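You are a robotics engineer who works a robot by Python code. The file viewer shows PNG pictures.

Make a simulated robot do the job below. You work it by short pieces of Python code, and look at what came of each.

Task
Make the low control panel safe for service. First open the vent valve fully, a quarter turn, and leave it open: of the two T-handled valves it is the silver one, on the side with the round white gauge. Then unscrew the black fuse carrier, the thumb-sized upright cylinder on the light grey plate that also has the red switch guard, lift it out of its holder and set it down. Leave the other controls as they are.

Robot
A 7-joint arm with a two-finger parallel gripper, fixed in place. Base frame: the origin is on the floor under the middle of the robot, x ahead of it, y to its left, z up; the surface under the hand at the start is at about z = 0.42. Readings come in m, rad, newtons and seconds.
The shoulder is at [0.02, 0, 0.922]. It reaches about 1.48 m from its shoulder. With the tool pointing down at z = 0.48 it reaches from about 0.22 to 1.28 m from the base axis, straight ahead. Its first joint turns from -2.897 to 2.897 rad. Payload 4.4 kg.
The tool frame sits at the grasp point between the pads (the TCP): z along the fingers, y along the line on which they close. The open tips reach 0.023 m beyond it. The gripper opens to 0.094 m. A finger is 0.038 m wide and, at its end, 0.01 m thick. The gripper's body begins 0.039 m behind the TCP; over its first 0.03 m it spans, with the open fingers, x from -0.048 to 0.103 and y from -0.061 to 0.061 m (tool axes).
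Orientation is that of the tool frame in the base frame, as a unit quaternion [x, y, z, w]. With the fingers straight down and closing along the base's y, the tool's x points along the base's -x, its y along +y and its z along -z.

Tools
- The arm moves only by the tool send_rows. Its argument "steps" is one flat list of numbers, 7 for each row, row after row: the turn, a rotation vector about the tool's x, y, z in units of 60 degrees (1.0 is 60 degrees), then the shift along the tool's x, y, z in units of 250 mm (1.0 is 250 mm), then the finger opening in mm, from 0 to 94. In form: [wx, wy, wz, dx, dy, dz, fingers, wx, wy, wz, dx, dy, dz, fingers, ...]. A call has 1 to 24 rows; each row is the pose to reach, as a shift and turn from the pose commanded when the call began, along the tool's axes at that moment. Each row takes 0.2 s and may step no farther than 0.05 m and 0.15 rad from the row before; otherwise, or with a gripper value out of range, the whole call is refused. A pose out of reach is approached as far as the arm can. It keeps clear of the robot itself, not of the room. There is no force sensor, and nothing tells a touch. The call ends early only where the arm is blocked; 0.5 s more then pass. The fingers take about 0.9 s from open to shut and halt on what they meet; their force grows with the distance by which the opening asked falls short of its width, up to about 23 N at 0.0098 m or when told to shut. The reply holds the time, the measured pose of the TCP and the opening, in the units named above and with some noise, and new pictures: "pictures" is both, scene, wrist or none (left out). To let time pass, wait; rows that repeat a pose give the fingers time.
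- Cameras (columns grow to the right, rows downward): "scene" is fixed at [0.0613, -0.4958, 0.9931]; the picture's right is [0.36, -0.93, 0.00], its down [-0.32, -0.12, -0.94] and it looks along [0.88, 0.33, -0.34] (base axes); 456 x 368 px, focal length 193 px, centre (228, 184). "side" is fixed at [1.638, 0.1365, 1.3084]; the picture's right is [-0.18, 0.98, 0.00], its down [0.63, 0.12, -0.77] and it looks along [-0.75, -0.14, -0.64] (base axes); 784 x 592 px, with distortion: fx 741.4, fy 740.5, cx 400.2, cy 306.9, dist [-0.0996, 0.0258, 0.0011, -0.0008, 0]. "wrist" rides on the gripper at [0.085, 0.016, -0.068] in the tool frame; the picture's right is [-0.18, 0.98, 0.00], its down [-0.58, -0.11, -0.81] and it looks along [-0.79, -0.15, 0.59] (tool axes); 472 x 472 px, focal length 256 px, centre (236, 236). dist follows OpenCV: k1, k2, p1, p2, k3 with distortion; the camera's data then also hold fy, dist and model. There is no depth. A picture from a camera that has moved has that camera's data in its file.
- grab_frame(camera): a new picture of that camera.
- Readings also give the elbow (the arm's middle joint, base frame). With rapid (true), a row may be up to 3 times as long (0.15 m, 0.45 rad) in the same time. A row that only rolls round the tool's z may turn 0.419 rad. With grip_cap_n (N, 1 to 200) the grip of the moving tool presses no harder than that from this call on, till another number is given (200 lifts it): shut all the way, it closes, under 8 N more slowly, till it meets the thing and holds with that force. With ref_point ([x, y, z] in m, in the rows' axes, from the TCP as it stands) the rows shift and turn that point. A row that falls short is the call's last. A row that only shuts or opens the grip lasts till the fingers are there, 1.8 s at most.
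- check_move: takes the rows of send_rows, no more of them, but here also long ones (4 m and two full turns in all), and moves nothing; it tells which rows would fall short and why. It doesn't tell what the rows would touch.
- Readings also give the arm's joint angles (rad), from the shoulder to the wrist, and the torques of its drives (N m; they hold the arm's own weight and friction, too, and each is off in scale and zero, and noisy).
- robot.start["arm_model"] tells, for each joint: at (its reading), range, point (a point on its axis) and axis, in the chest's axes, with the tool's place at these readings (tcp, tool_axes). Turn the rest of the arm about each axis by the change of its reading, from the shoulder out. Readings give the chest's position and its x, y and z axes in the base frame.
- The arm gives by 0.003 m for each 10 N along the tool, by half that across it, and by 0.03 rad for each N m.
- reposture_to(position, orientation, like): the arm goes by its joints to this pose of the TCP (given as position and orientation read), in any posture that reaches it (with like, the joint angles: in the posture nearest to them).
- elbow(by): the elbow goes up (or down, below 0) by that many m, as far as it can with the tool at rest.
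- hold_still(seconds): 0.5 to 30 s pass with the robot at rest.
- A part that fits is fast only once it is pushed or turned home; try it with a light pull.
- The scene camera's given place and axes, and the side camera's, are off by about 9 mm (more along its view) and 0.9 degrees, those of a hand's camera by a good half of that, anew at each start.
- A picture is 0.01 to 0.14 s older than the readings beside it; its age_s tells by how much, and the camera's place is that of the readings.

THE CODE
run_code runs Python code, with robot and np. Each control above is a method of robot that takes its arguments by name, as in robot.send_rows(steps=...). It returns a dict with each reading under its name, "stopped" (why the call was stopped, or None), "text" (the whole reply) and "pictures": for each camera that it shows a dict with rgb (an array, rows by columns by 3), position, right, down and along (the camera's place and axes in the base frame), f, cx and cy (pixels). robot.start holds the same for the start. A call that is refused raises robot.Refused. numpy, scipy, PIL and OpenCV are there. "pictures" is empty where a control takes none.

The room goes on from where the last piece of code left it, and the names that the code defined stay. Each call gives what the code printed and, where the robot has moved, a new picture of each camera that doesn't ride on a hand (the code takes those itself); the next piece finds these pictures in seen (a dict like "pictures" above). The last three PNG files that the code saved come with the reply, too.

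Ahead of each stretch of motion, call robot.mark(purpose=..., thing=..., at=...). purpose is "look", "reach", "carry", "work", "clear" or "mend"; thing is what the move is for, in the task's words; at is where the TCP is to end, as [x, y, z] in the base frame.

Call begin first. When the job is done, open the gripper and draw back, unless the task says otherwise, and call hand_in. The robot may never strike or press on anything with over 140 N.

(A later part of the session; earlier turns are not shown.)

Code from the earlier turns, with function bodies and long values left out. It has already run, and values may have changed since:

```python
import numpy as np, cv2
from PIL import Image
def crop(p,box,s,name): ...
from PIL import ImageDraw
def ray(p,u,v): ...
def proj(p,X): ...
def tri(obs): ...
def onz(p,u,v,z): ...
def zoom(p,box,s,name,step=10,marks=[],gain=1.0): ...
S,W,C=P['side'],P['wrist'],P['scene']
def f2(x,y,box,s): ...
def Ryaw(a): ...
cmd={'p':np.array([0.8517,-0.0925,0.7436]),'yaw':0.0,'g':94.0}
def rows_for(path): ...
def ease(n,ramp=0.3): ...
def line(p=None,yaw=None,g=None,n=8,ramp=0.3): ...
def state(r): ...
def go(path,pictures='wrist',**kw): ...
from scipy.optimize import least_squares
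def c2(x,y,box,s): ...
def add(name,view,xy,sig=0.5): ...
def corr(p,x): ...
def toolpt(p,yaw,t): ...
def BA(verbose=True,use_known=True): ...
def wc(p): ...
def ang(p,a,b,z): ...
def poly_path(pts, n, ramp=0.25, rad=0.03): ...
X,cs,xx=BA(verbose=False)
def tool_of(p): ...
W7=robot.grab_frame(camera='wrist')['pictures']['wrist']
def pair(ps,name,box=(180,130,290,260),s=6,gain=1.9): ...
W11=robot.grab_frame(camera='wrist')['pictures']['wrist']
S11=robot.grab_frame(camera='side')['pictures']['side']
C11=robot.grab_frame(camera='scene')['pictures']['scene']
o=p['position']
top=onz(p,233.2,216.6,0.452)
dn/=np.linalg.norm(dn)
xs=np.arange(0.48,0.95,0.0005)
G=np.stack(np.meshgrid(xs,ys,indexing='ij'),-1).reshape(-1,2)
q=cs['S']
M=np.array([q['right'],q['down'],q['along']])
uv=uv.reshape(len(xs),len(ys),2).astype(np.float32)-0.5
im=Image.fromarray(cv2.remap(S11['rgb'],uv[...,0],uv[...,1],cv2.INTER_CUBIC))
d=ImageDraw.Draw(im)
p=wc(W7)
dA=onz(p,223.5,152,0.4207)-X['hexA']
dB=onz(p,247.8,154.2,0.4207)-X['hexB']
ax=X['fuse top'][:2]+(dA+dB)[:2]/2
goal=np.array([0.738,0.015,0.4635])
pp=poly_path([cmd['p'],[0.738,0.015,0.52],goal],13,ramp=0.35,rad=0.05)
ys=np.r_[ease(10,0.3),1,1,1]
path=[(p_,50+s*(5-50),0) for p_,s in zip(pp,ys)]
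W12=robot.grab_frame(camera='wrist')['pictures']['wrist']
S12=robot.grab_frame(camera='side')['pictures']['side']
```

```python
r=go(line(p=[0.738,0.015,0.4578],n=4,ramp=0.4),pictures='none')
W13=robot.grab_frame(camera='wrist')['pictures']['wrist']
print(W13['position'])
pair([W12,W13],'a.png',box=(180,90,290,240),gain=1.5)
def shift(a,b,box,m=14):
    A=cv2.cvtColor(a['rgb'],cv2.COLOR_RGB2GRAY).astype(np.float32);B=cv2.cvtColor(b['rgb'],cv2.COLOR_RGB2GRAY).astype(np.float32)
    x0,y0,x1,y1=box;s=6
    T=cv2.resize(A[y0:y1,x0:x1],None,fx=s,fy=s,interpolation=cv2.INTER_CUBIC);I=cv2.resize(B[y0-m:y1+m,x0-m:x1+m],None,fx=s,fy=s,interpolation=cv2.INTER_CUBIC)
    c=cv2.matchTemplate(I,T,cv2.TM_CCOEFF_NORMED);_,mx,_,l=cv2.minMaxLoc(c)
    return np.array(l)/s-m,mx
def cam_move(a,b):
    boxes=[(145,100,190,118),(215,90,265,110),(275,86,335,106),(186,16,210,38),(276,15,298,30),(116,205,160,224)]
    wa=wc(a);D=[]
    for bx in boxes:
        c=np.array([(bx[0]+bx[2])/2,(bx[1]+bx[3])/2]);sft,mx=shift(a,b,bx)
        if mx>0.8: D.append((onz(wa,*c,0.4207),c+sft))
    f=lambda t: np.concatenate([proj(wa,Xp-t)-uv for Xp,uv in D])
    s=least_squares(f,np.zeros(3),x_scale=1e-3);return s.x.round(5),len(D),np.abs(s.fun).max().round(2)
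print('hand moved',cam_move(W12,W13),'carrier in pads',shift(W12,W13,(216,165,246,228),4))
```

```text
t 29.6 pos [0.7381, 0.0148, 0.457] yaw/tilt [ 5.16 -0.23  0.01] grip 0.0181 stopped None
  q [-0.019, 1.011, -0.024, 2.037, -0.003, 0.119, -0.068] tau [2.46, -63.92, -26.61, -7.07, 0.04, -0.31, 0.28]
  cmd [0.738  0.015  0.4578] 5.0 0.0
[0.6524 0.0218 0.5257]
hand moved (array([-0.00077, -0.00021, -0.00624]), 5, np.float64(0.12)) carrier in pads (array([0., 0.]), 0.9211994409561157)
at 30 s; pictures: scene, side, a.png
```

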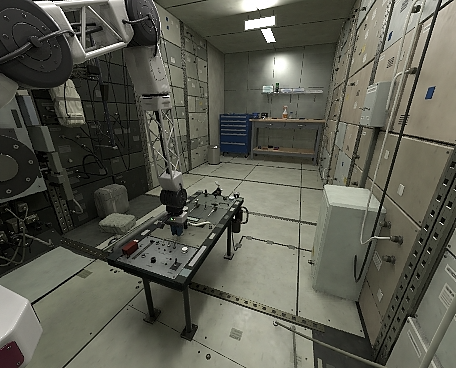

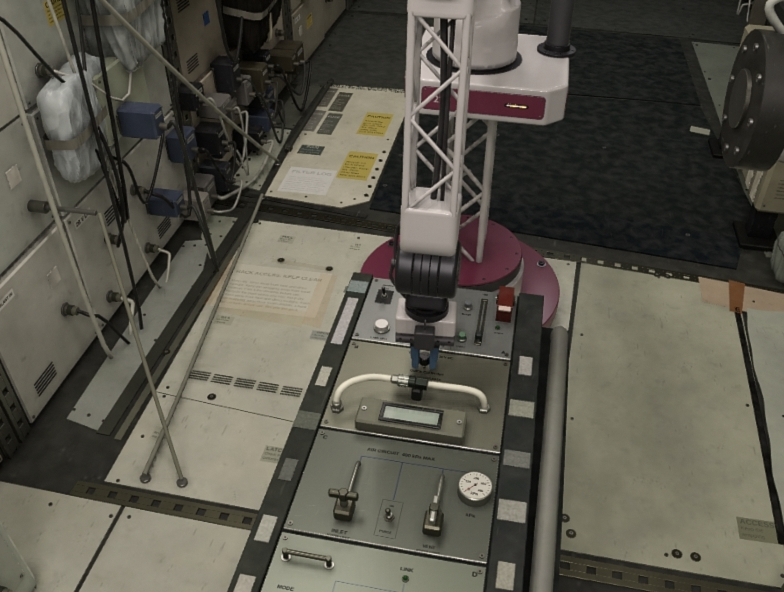

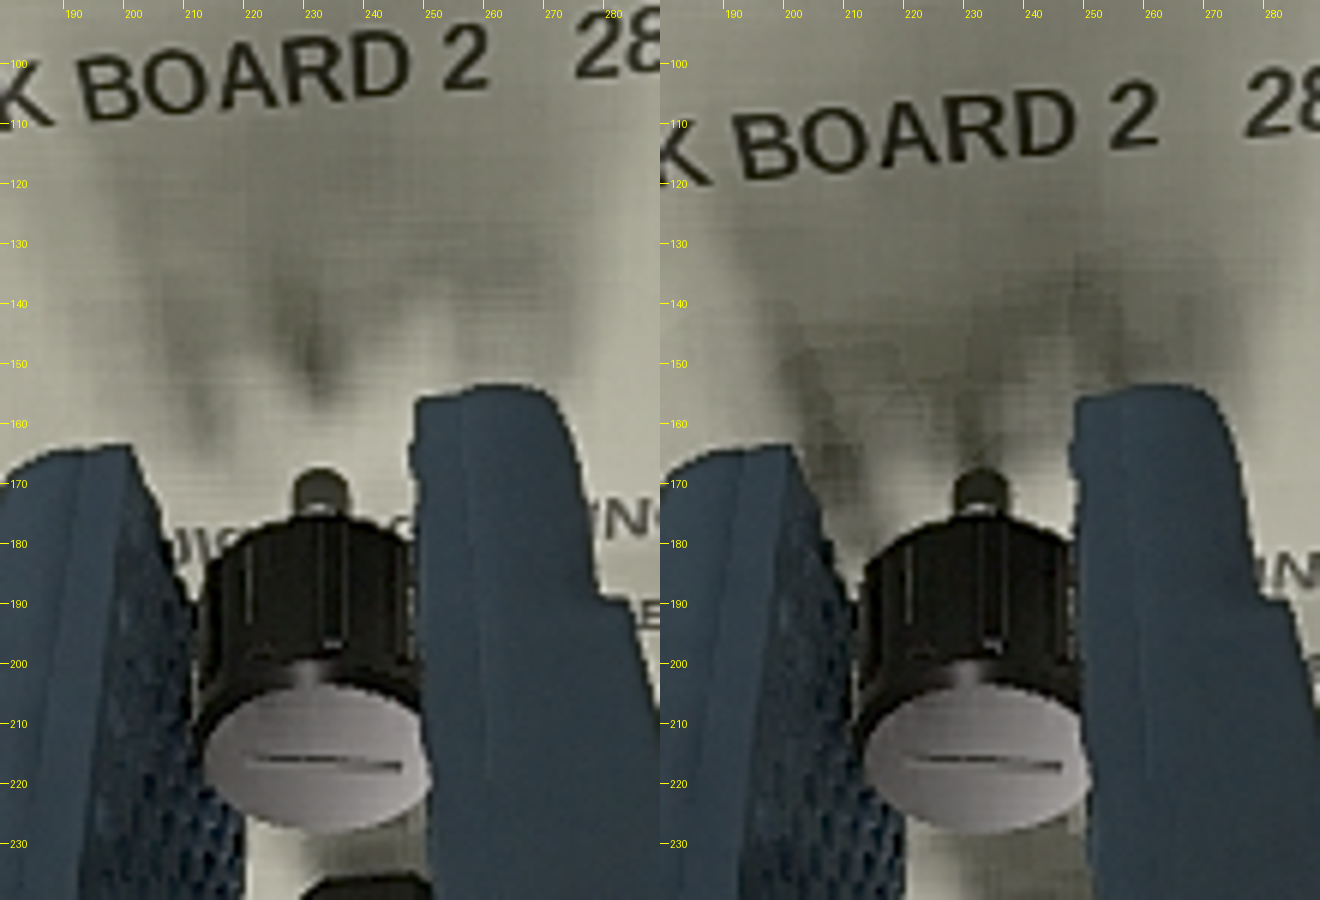

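```python
r=go(line(p=[0.738,0.015,0.4553],n=2,ramp=0.4),pictures='none')
W14=robot.grab_frame(camera='wrist')['pictures']['wrist']
print(W14['position'])
pair([W13,W14],'a.png',box=(180,90,290,240),gain=1.5)
print('hand moved',cam_move(W13,W14),'carrier in pads',shift(W13,W14,(216,180,246,228),4))
```

```text
t 30.2 pos [0.7382, 0.0148, 0.4568] yaw/tilt [ 5.16 -0.11  0.01] grip 0.0181 stopped None
  q [-0.019, 1.011, -0.023, 2.035, -0.003, 0.119, -0.068] tau [1.9, -57.49, -22.87, -7.58, 0.18, -0.61, 0.27]
  cmd [0.738  0.015  0.4553] 5.0 0.0
[0.6525 0.0217 0.5256]
hand moved (array([ 6.e-05, -3.e-05, -1.e-04]), 6, np.float64(0.06)) carrier in pads (array([0., 0.]), 0.9987537860870361)
at 30 s; pictures: scene, side, a.png
```

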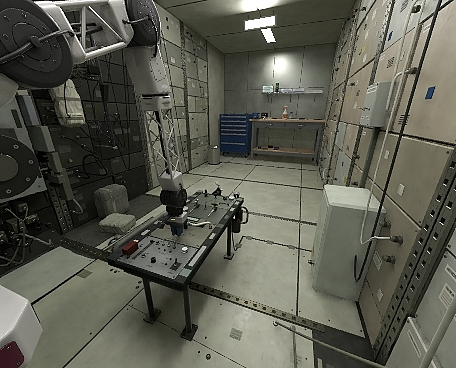

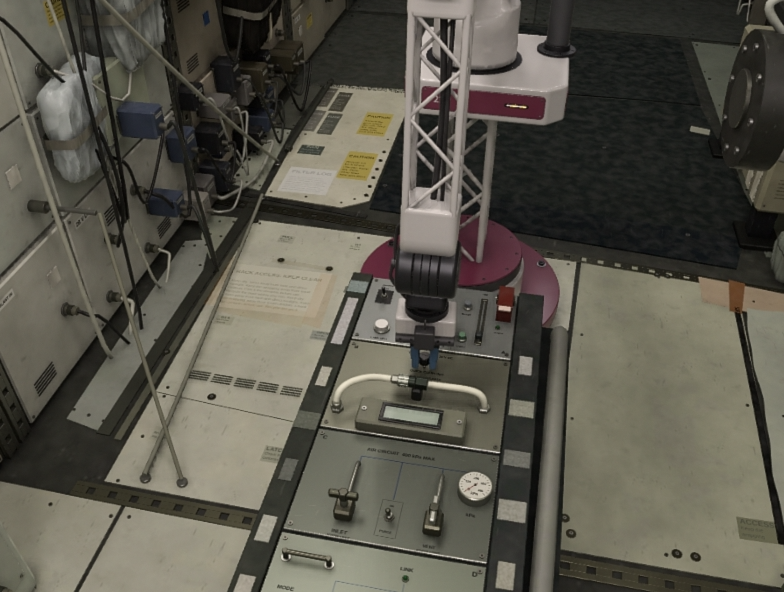

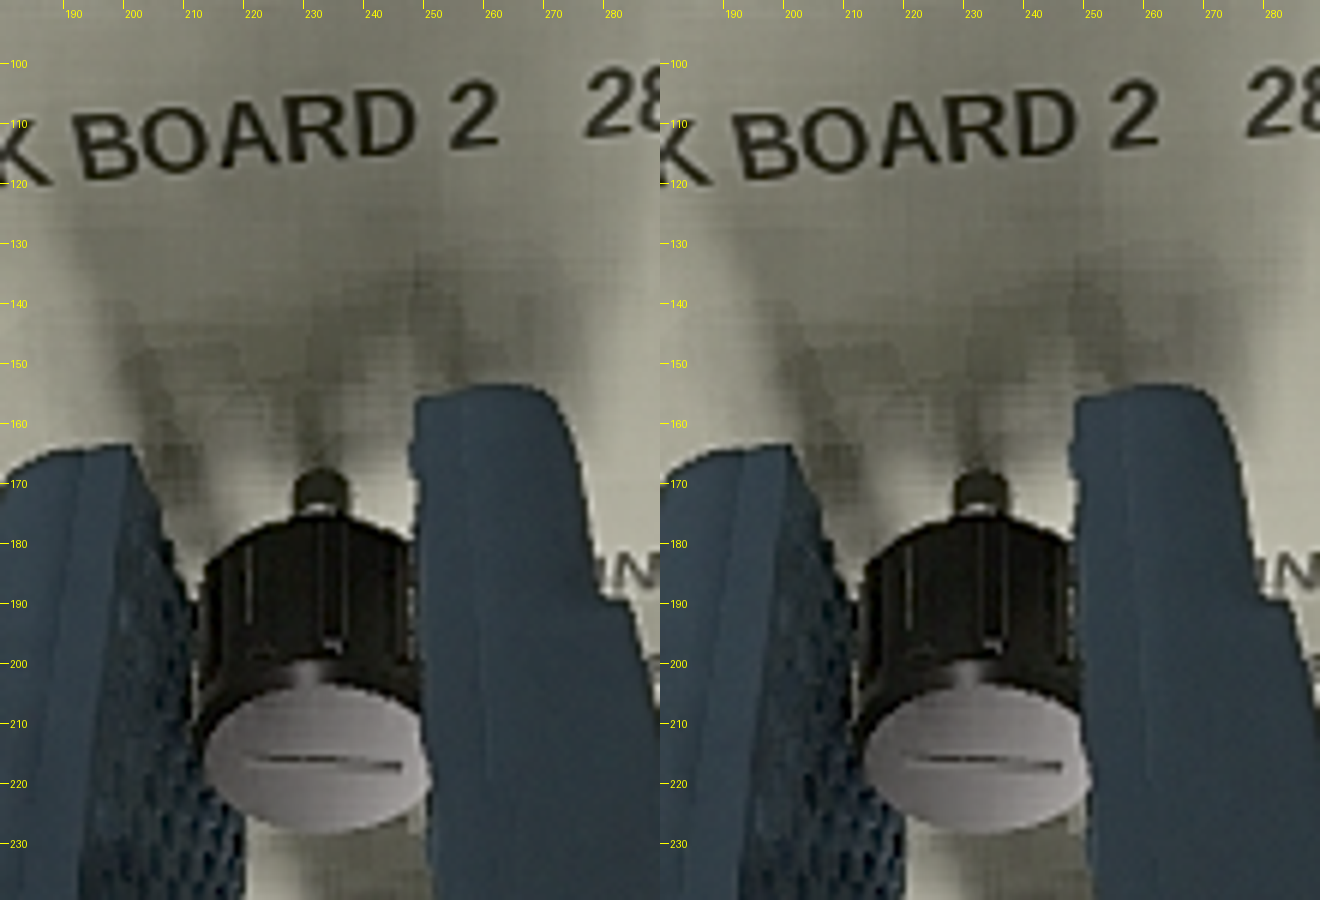

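```python
robot.mark(purpose='clear',thing='fuse carrier',at=[0.738,0.015,0.4574])
pz=np.array([0.738,0.015,0.4574])
r=go([(pz,5,0),(pz,5,15),(pz,5,21),(pz,5,28)],pictures='none')
W15=robot.grab_frame(camera='wrist')['pictures']['wrist']
S15=robot.grab_frame(camera='side')['pictures']['side']
pair([W14,W15],'a.png',box=(180,120,290,250),gain=1.5)
zoom(S15,(390,320,460,390),14,'b.png',gain=1.6)
print('hand moved',cam_move(W14,W15),'carrier',shift(W14,W15,(218,180,244,226),8))
```

```text
t 31.8 pos [0.7393, 0.0131, 0.4569] yaw/tilt [ 5.16 -0.11  0.01] grip 0.0285 stopped None
  q [-0.019, 1.011, -0.023, 2.033, -0.003, 0.12, -0.068] tau [2.48, -62.92, -26.45, -6.88, 0.01, -0.19, 0.28]
  cmd [0.738  0.015  0.4574] 5.0 28.0
hand moved (array([ 0.00095,  0.00032, -0.00109]), 5, np.float64(0.11)) carrier (array([-1., -1.]), 0.9673185348510742)
at 32 s; pictures: scene, side, a.png, b.png
```

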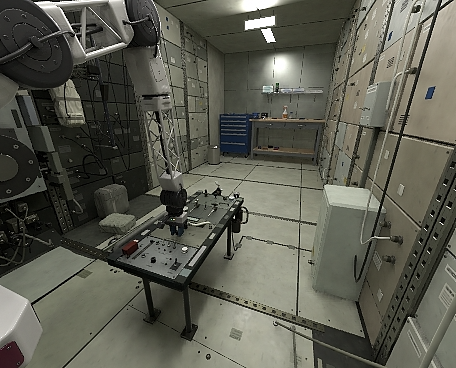

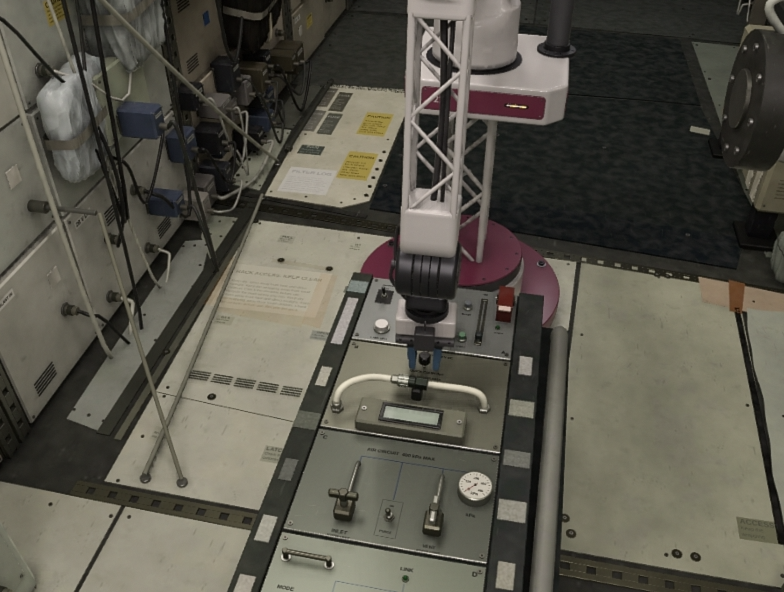

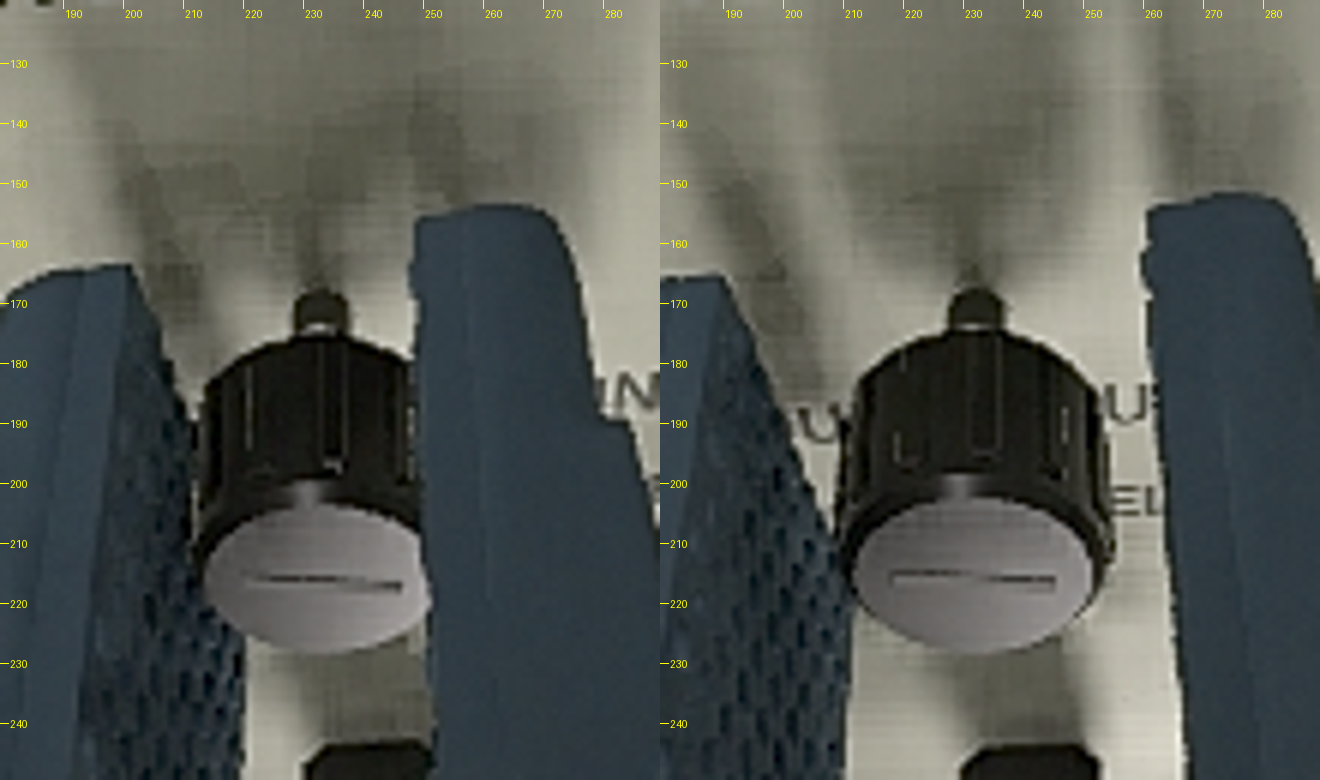

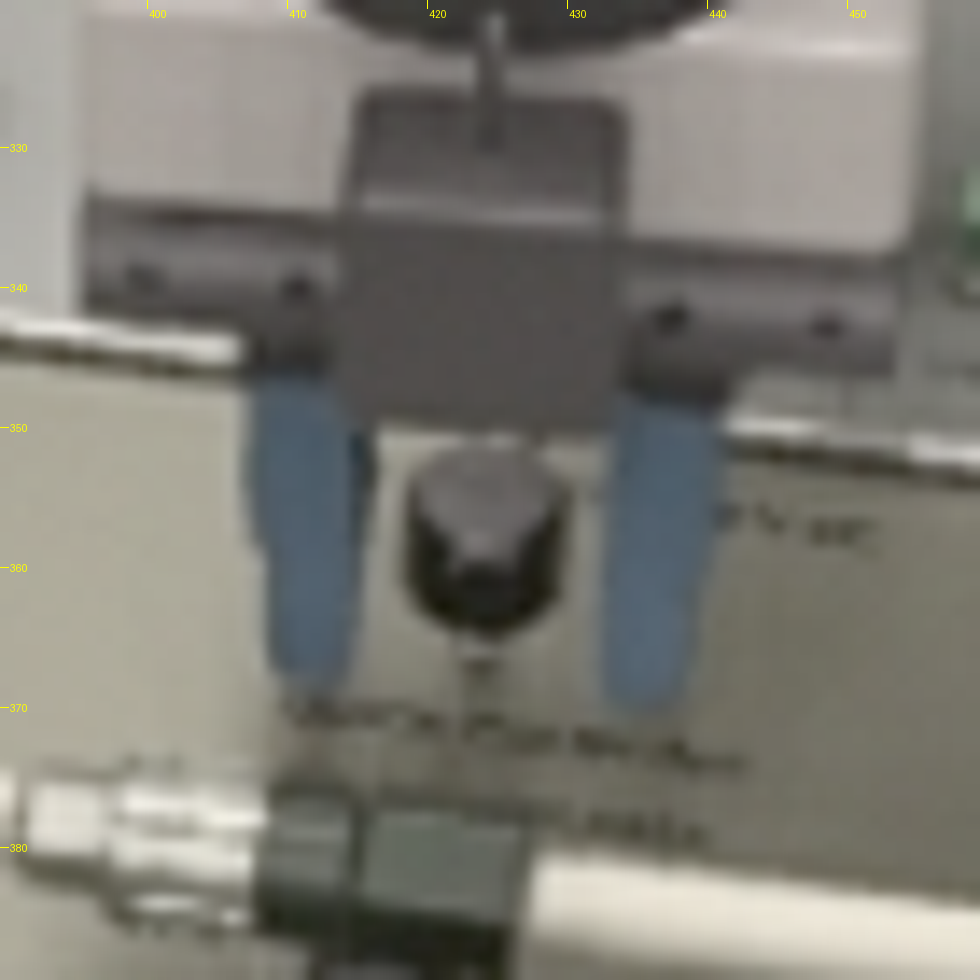

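```python
robot.mark(purpose='clear',thing='fuse carrier',at=[0.738,0.015,0.64])
a=cmd['p'].copy();b_=np.array([0.738,0.015,0.64])
path=[(a+s*(b_-a),5,min(94,28+12*(i+1))) for i,s in enumerate(ease(10,0.45))]
r=go(path,pictures='none')
S16=robot.grab_frame(camera='side')['pictures']['side']
W16=robot.grab_frame(camera='wrist')['pictures']['wrist']
C16=robot.grab_frame(camera='scene')['pictures']['scene']
pair([S,S16],'a.png',box=(300,265,530,590),s=3,gain=1.2)
zoom(W16,(0,0,472,300),2,'b.png',step=50)
pair([C,C16],'c.png',box=(110,180,250,290),s=5,gain=1.3)
```

```text
t 34.2 pos [0.7385, 0.0136, 0.6391] yaw/tilt [ 5.16 -0.34  0.02] grip 0.0941 stopped None
  q [-0.019, 0.745, -0.044, 2.138, -0.002, 0.3, -0.07] tau [2.63, -57.02, -26.53, -12.28, 0.08, -0.14, 0.14]
  cmd [0.738 0.015 0.64 ] 5.0 94.0
at 34 s; pictures: scene, side, a.png, b.png, c.png
```

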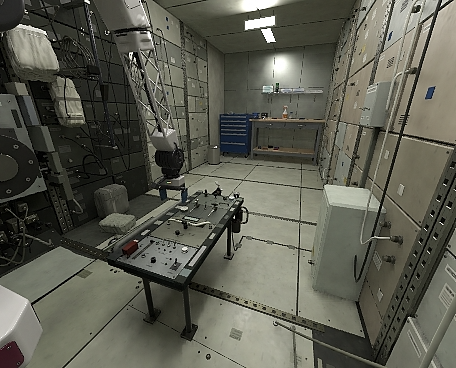

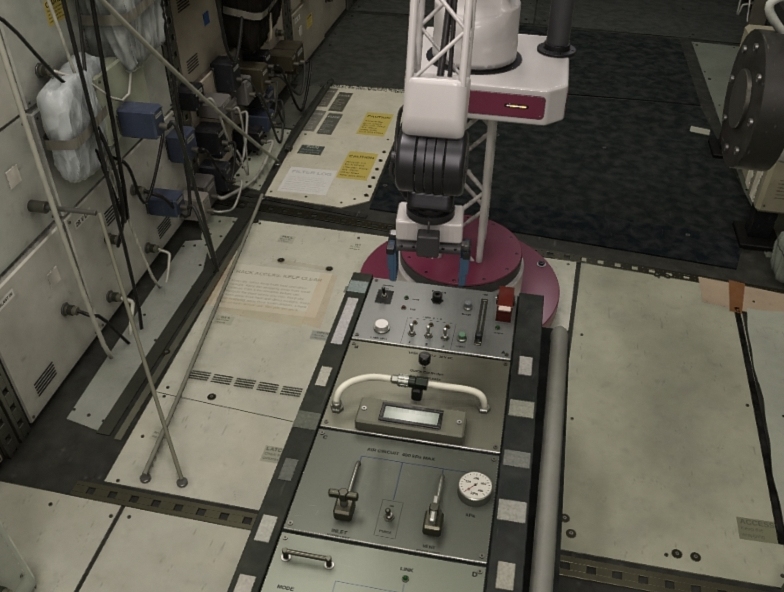

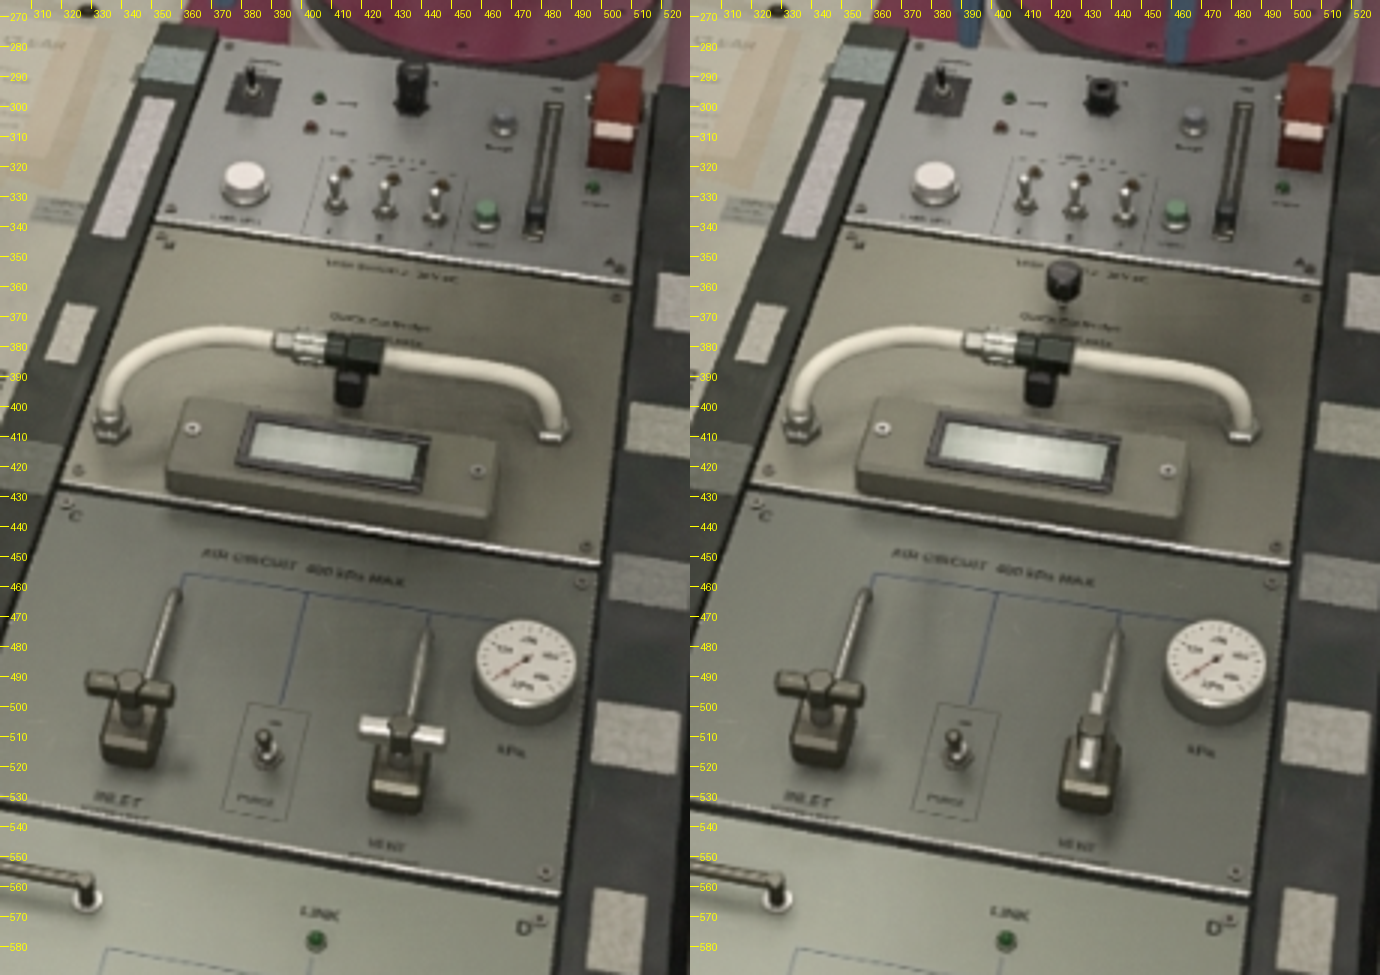

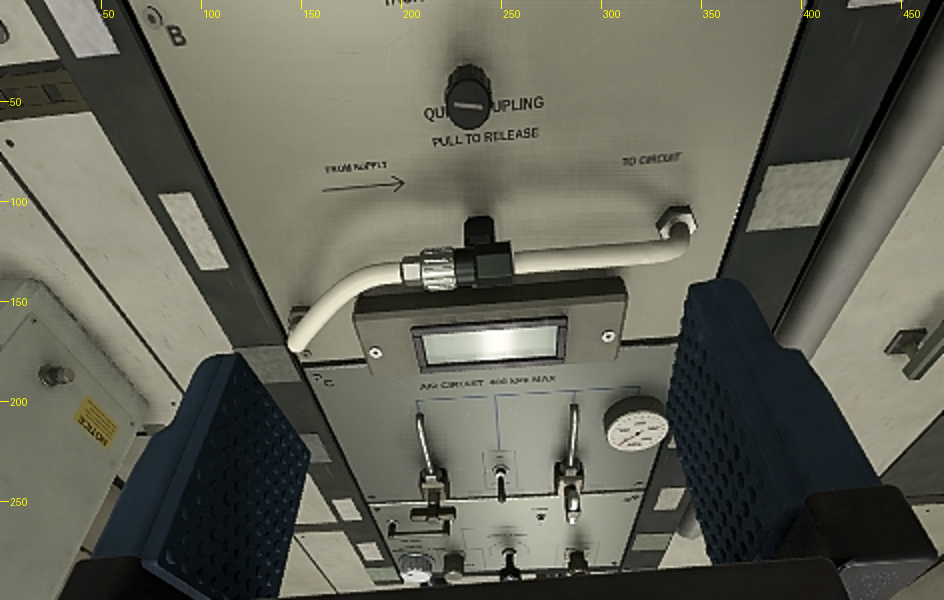

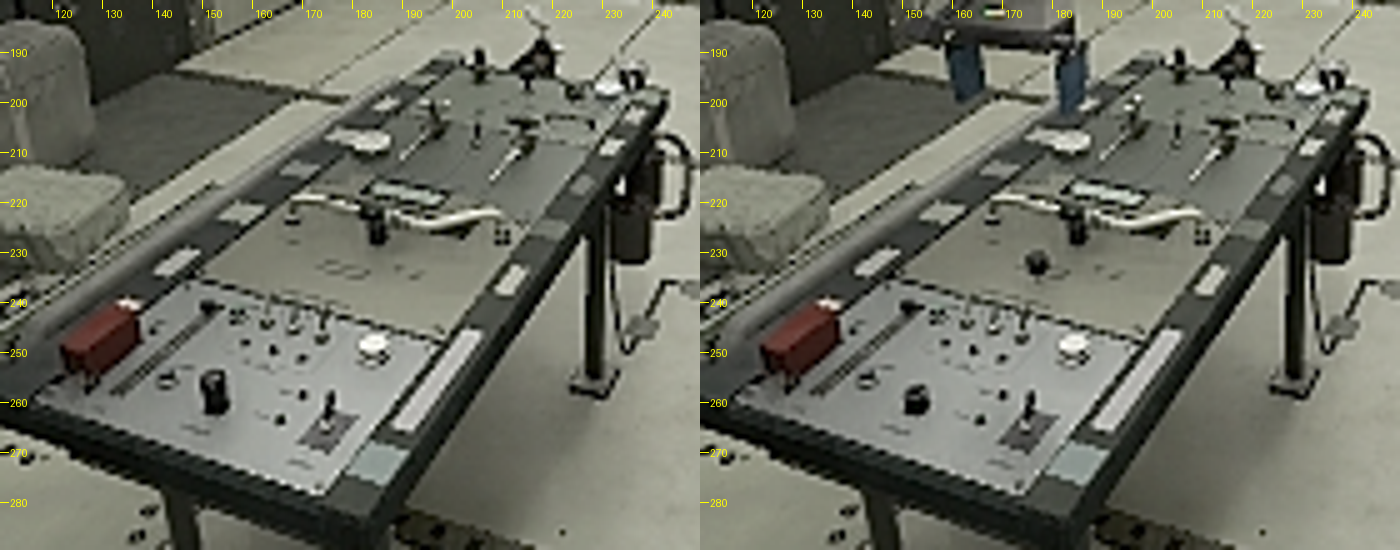

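Request:
hand_in()

```text
Handed in.
```

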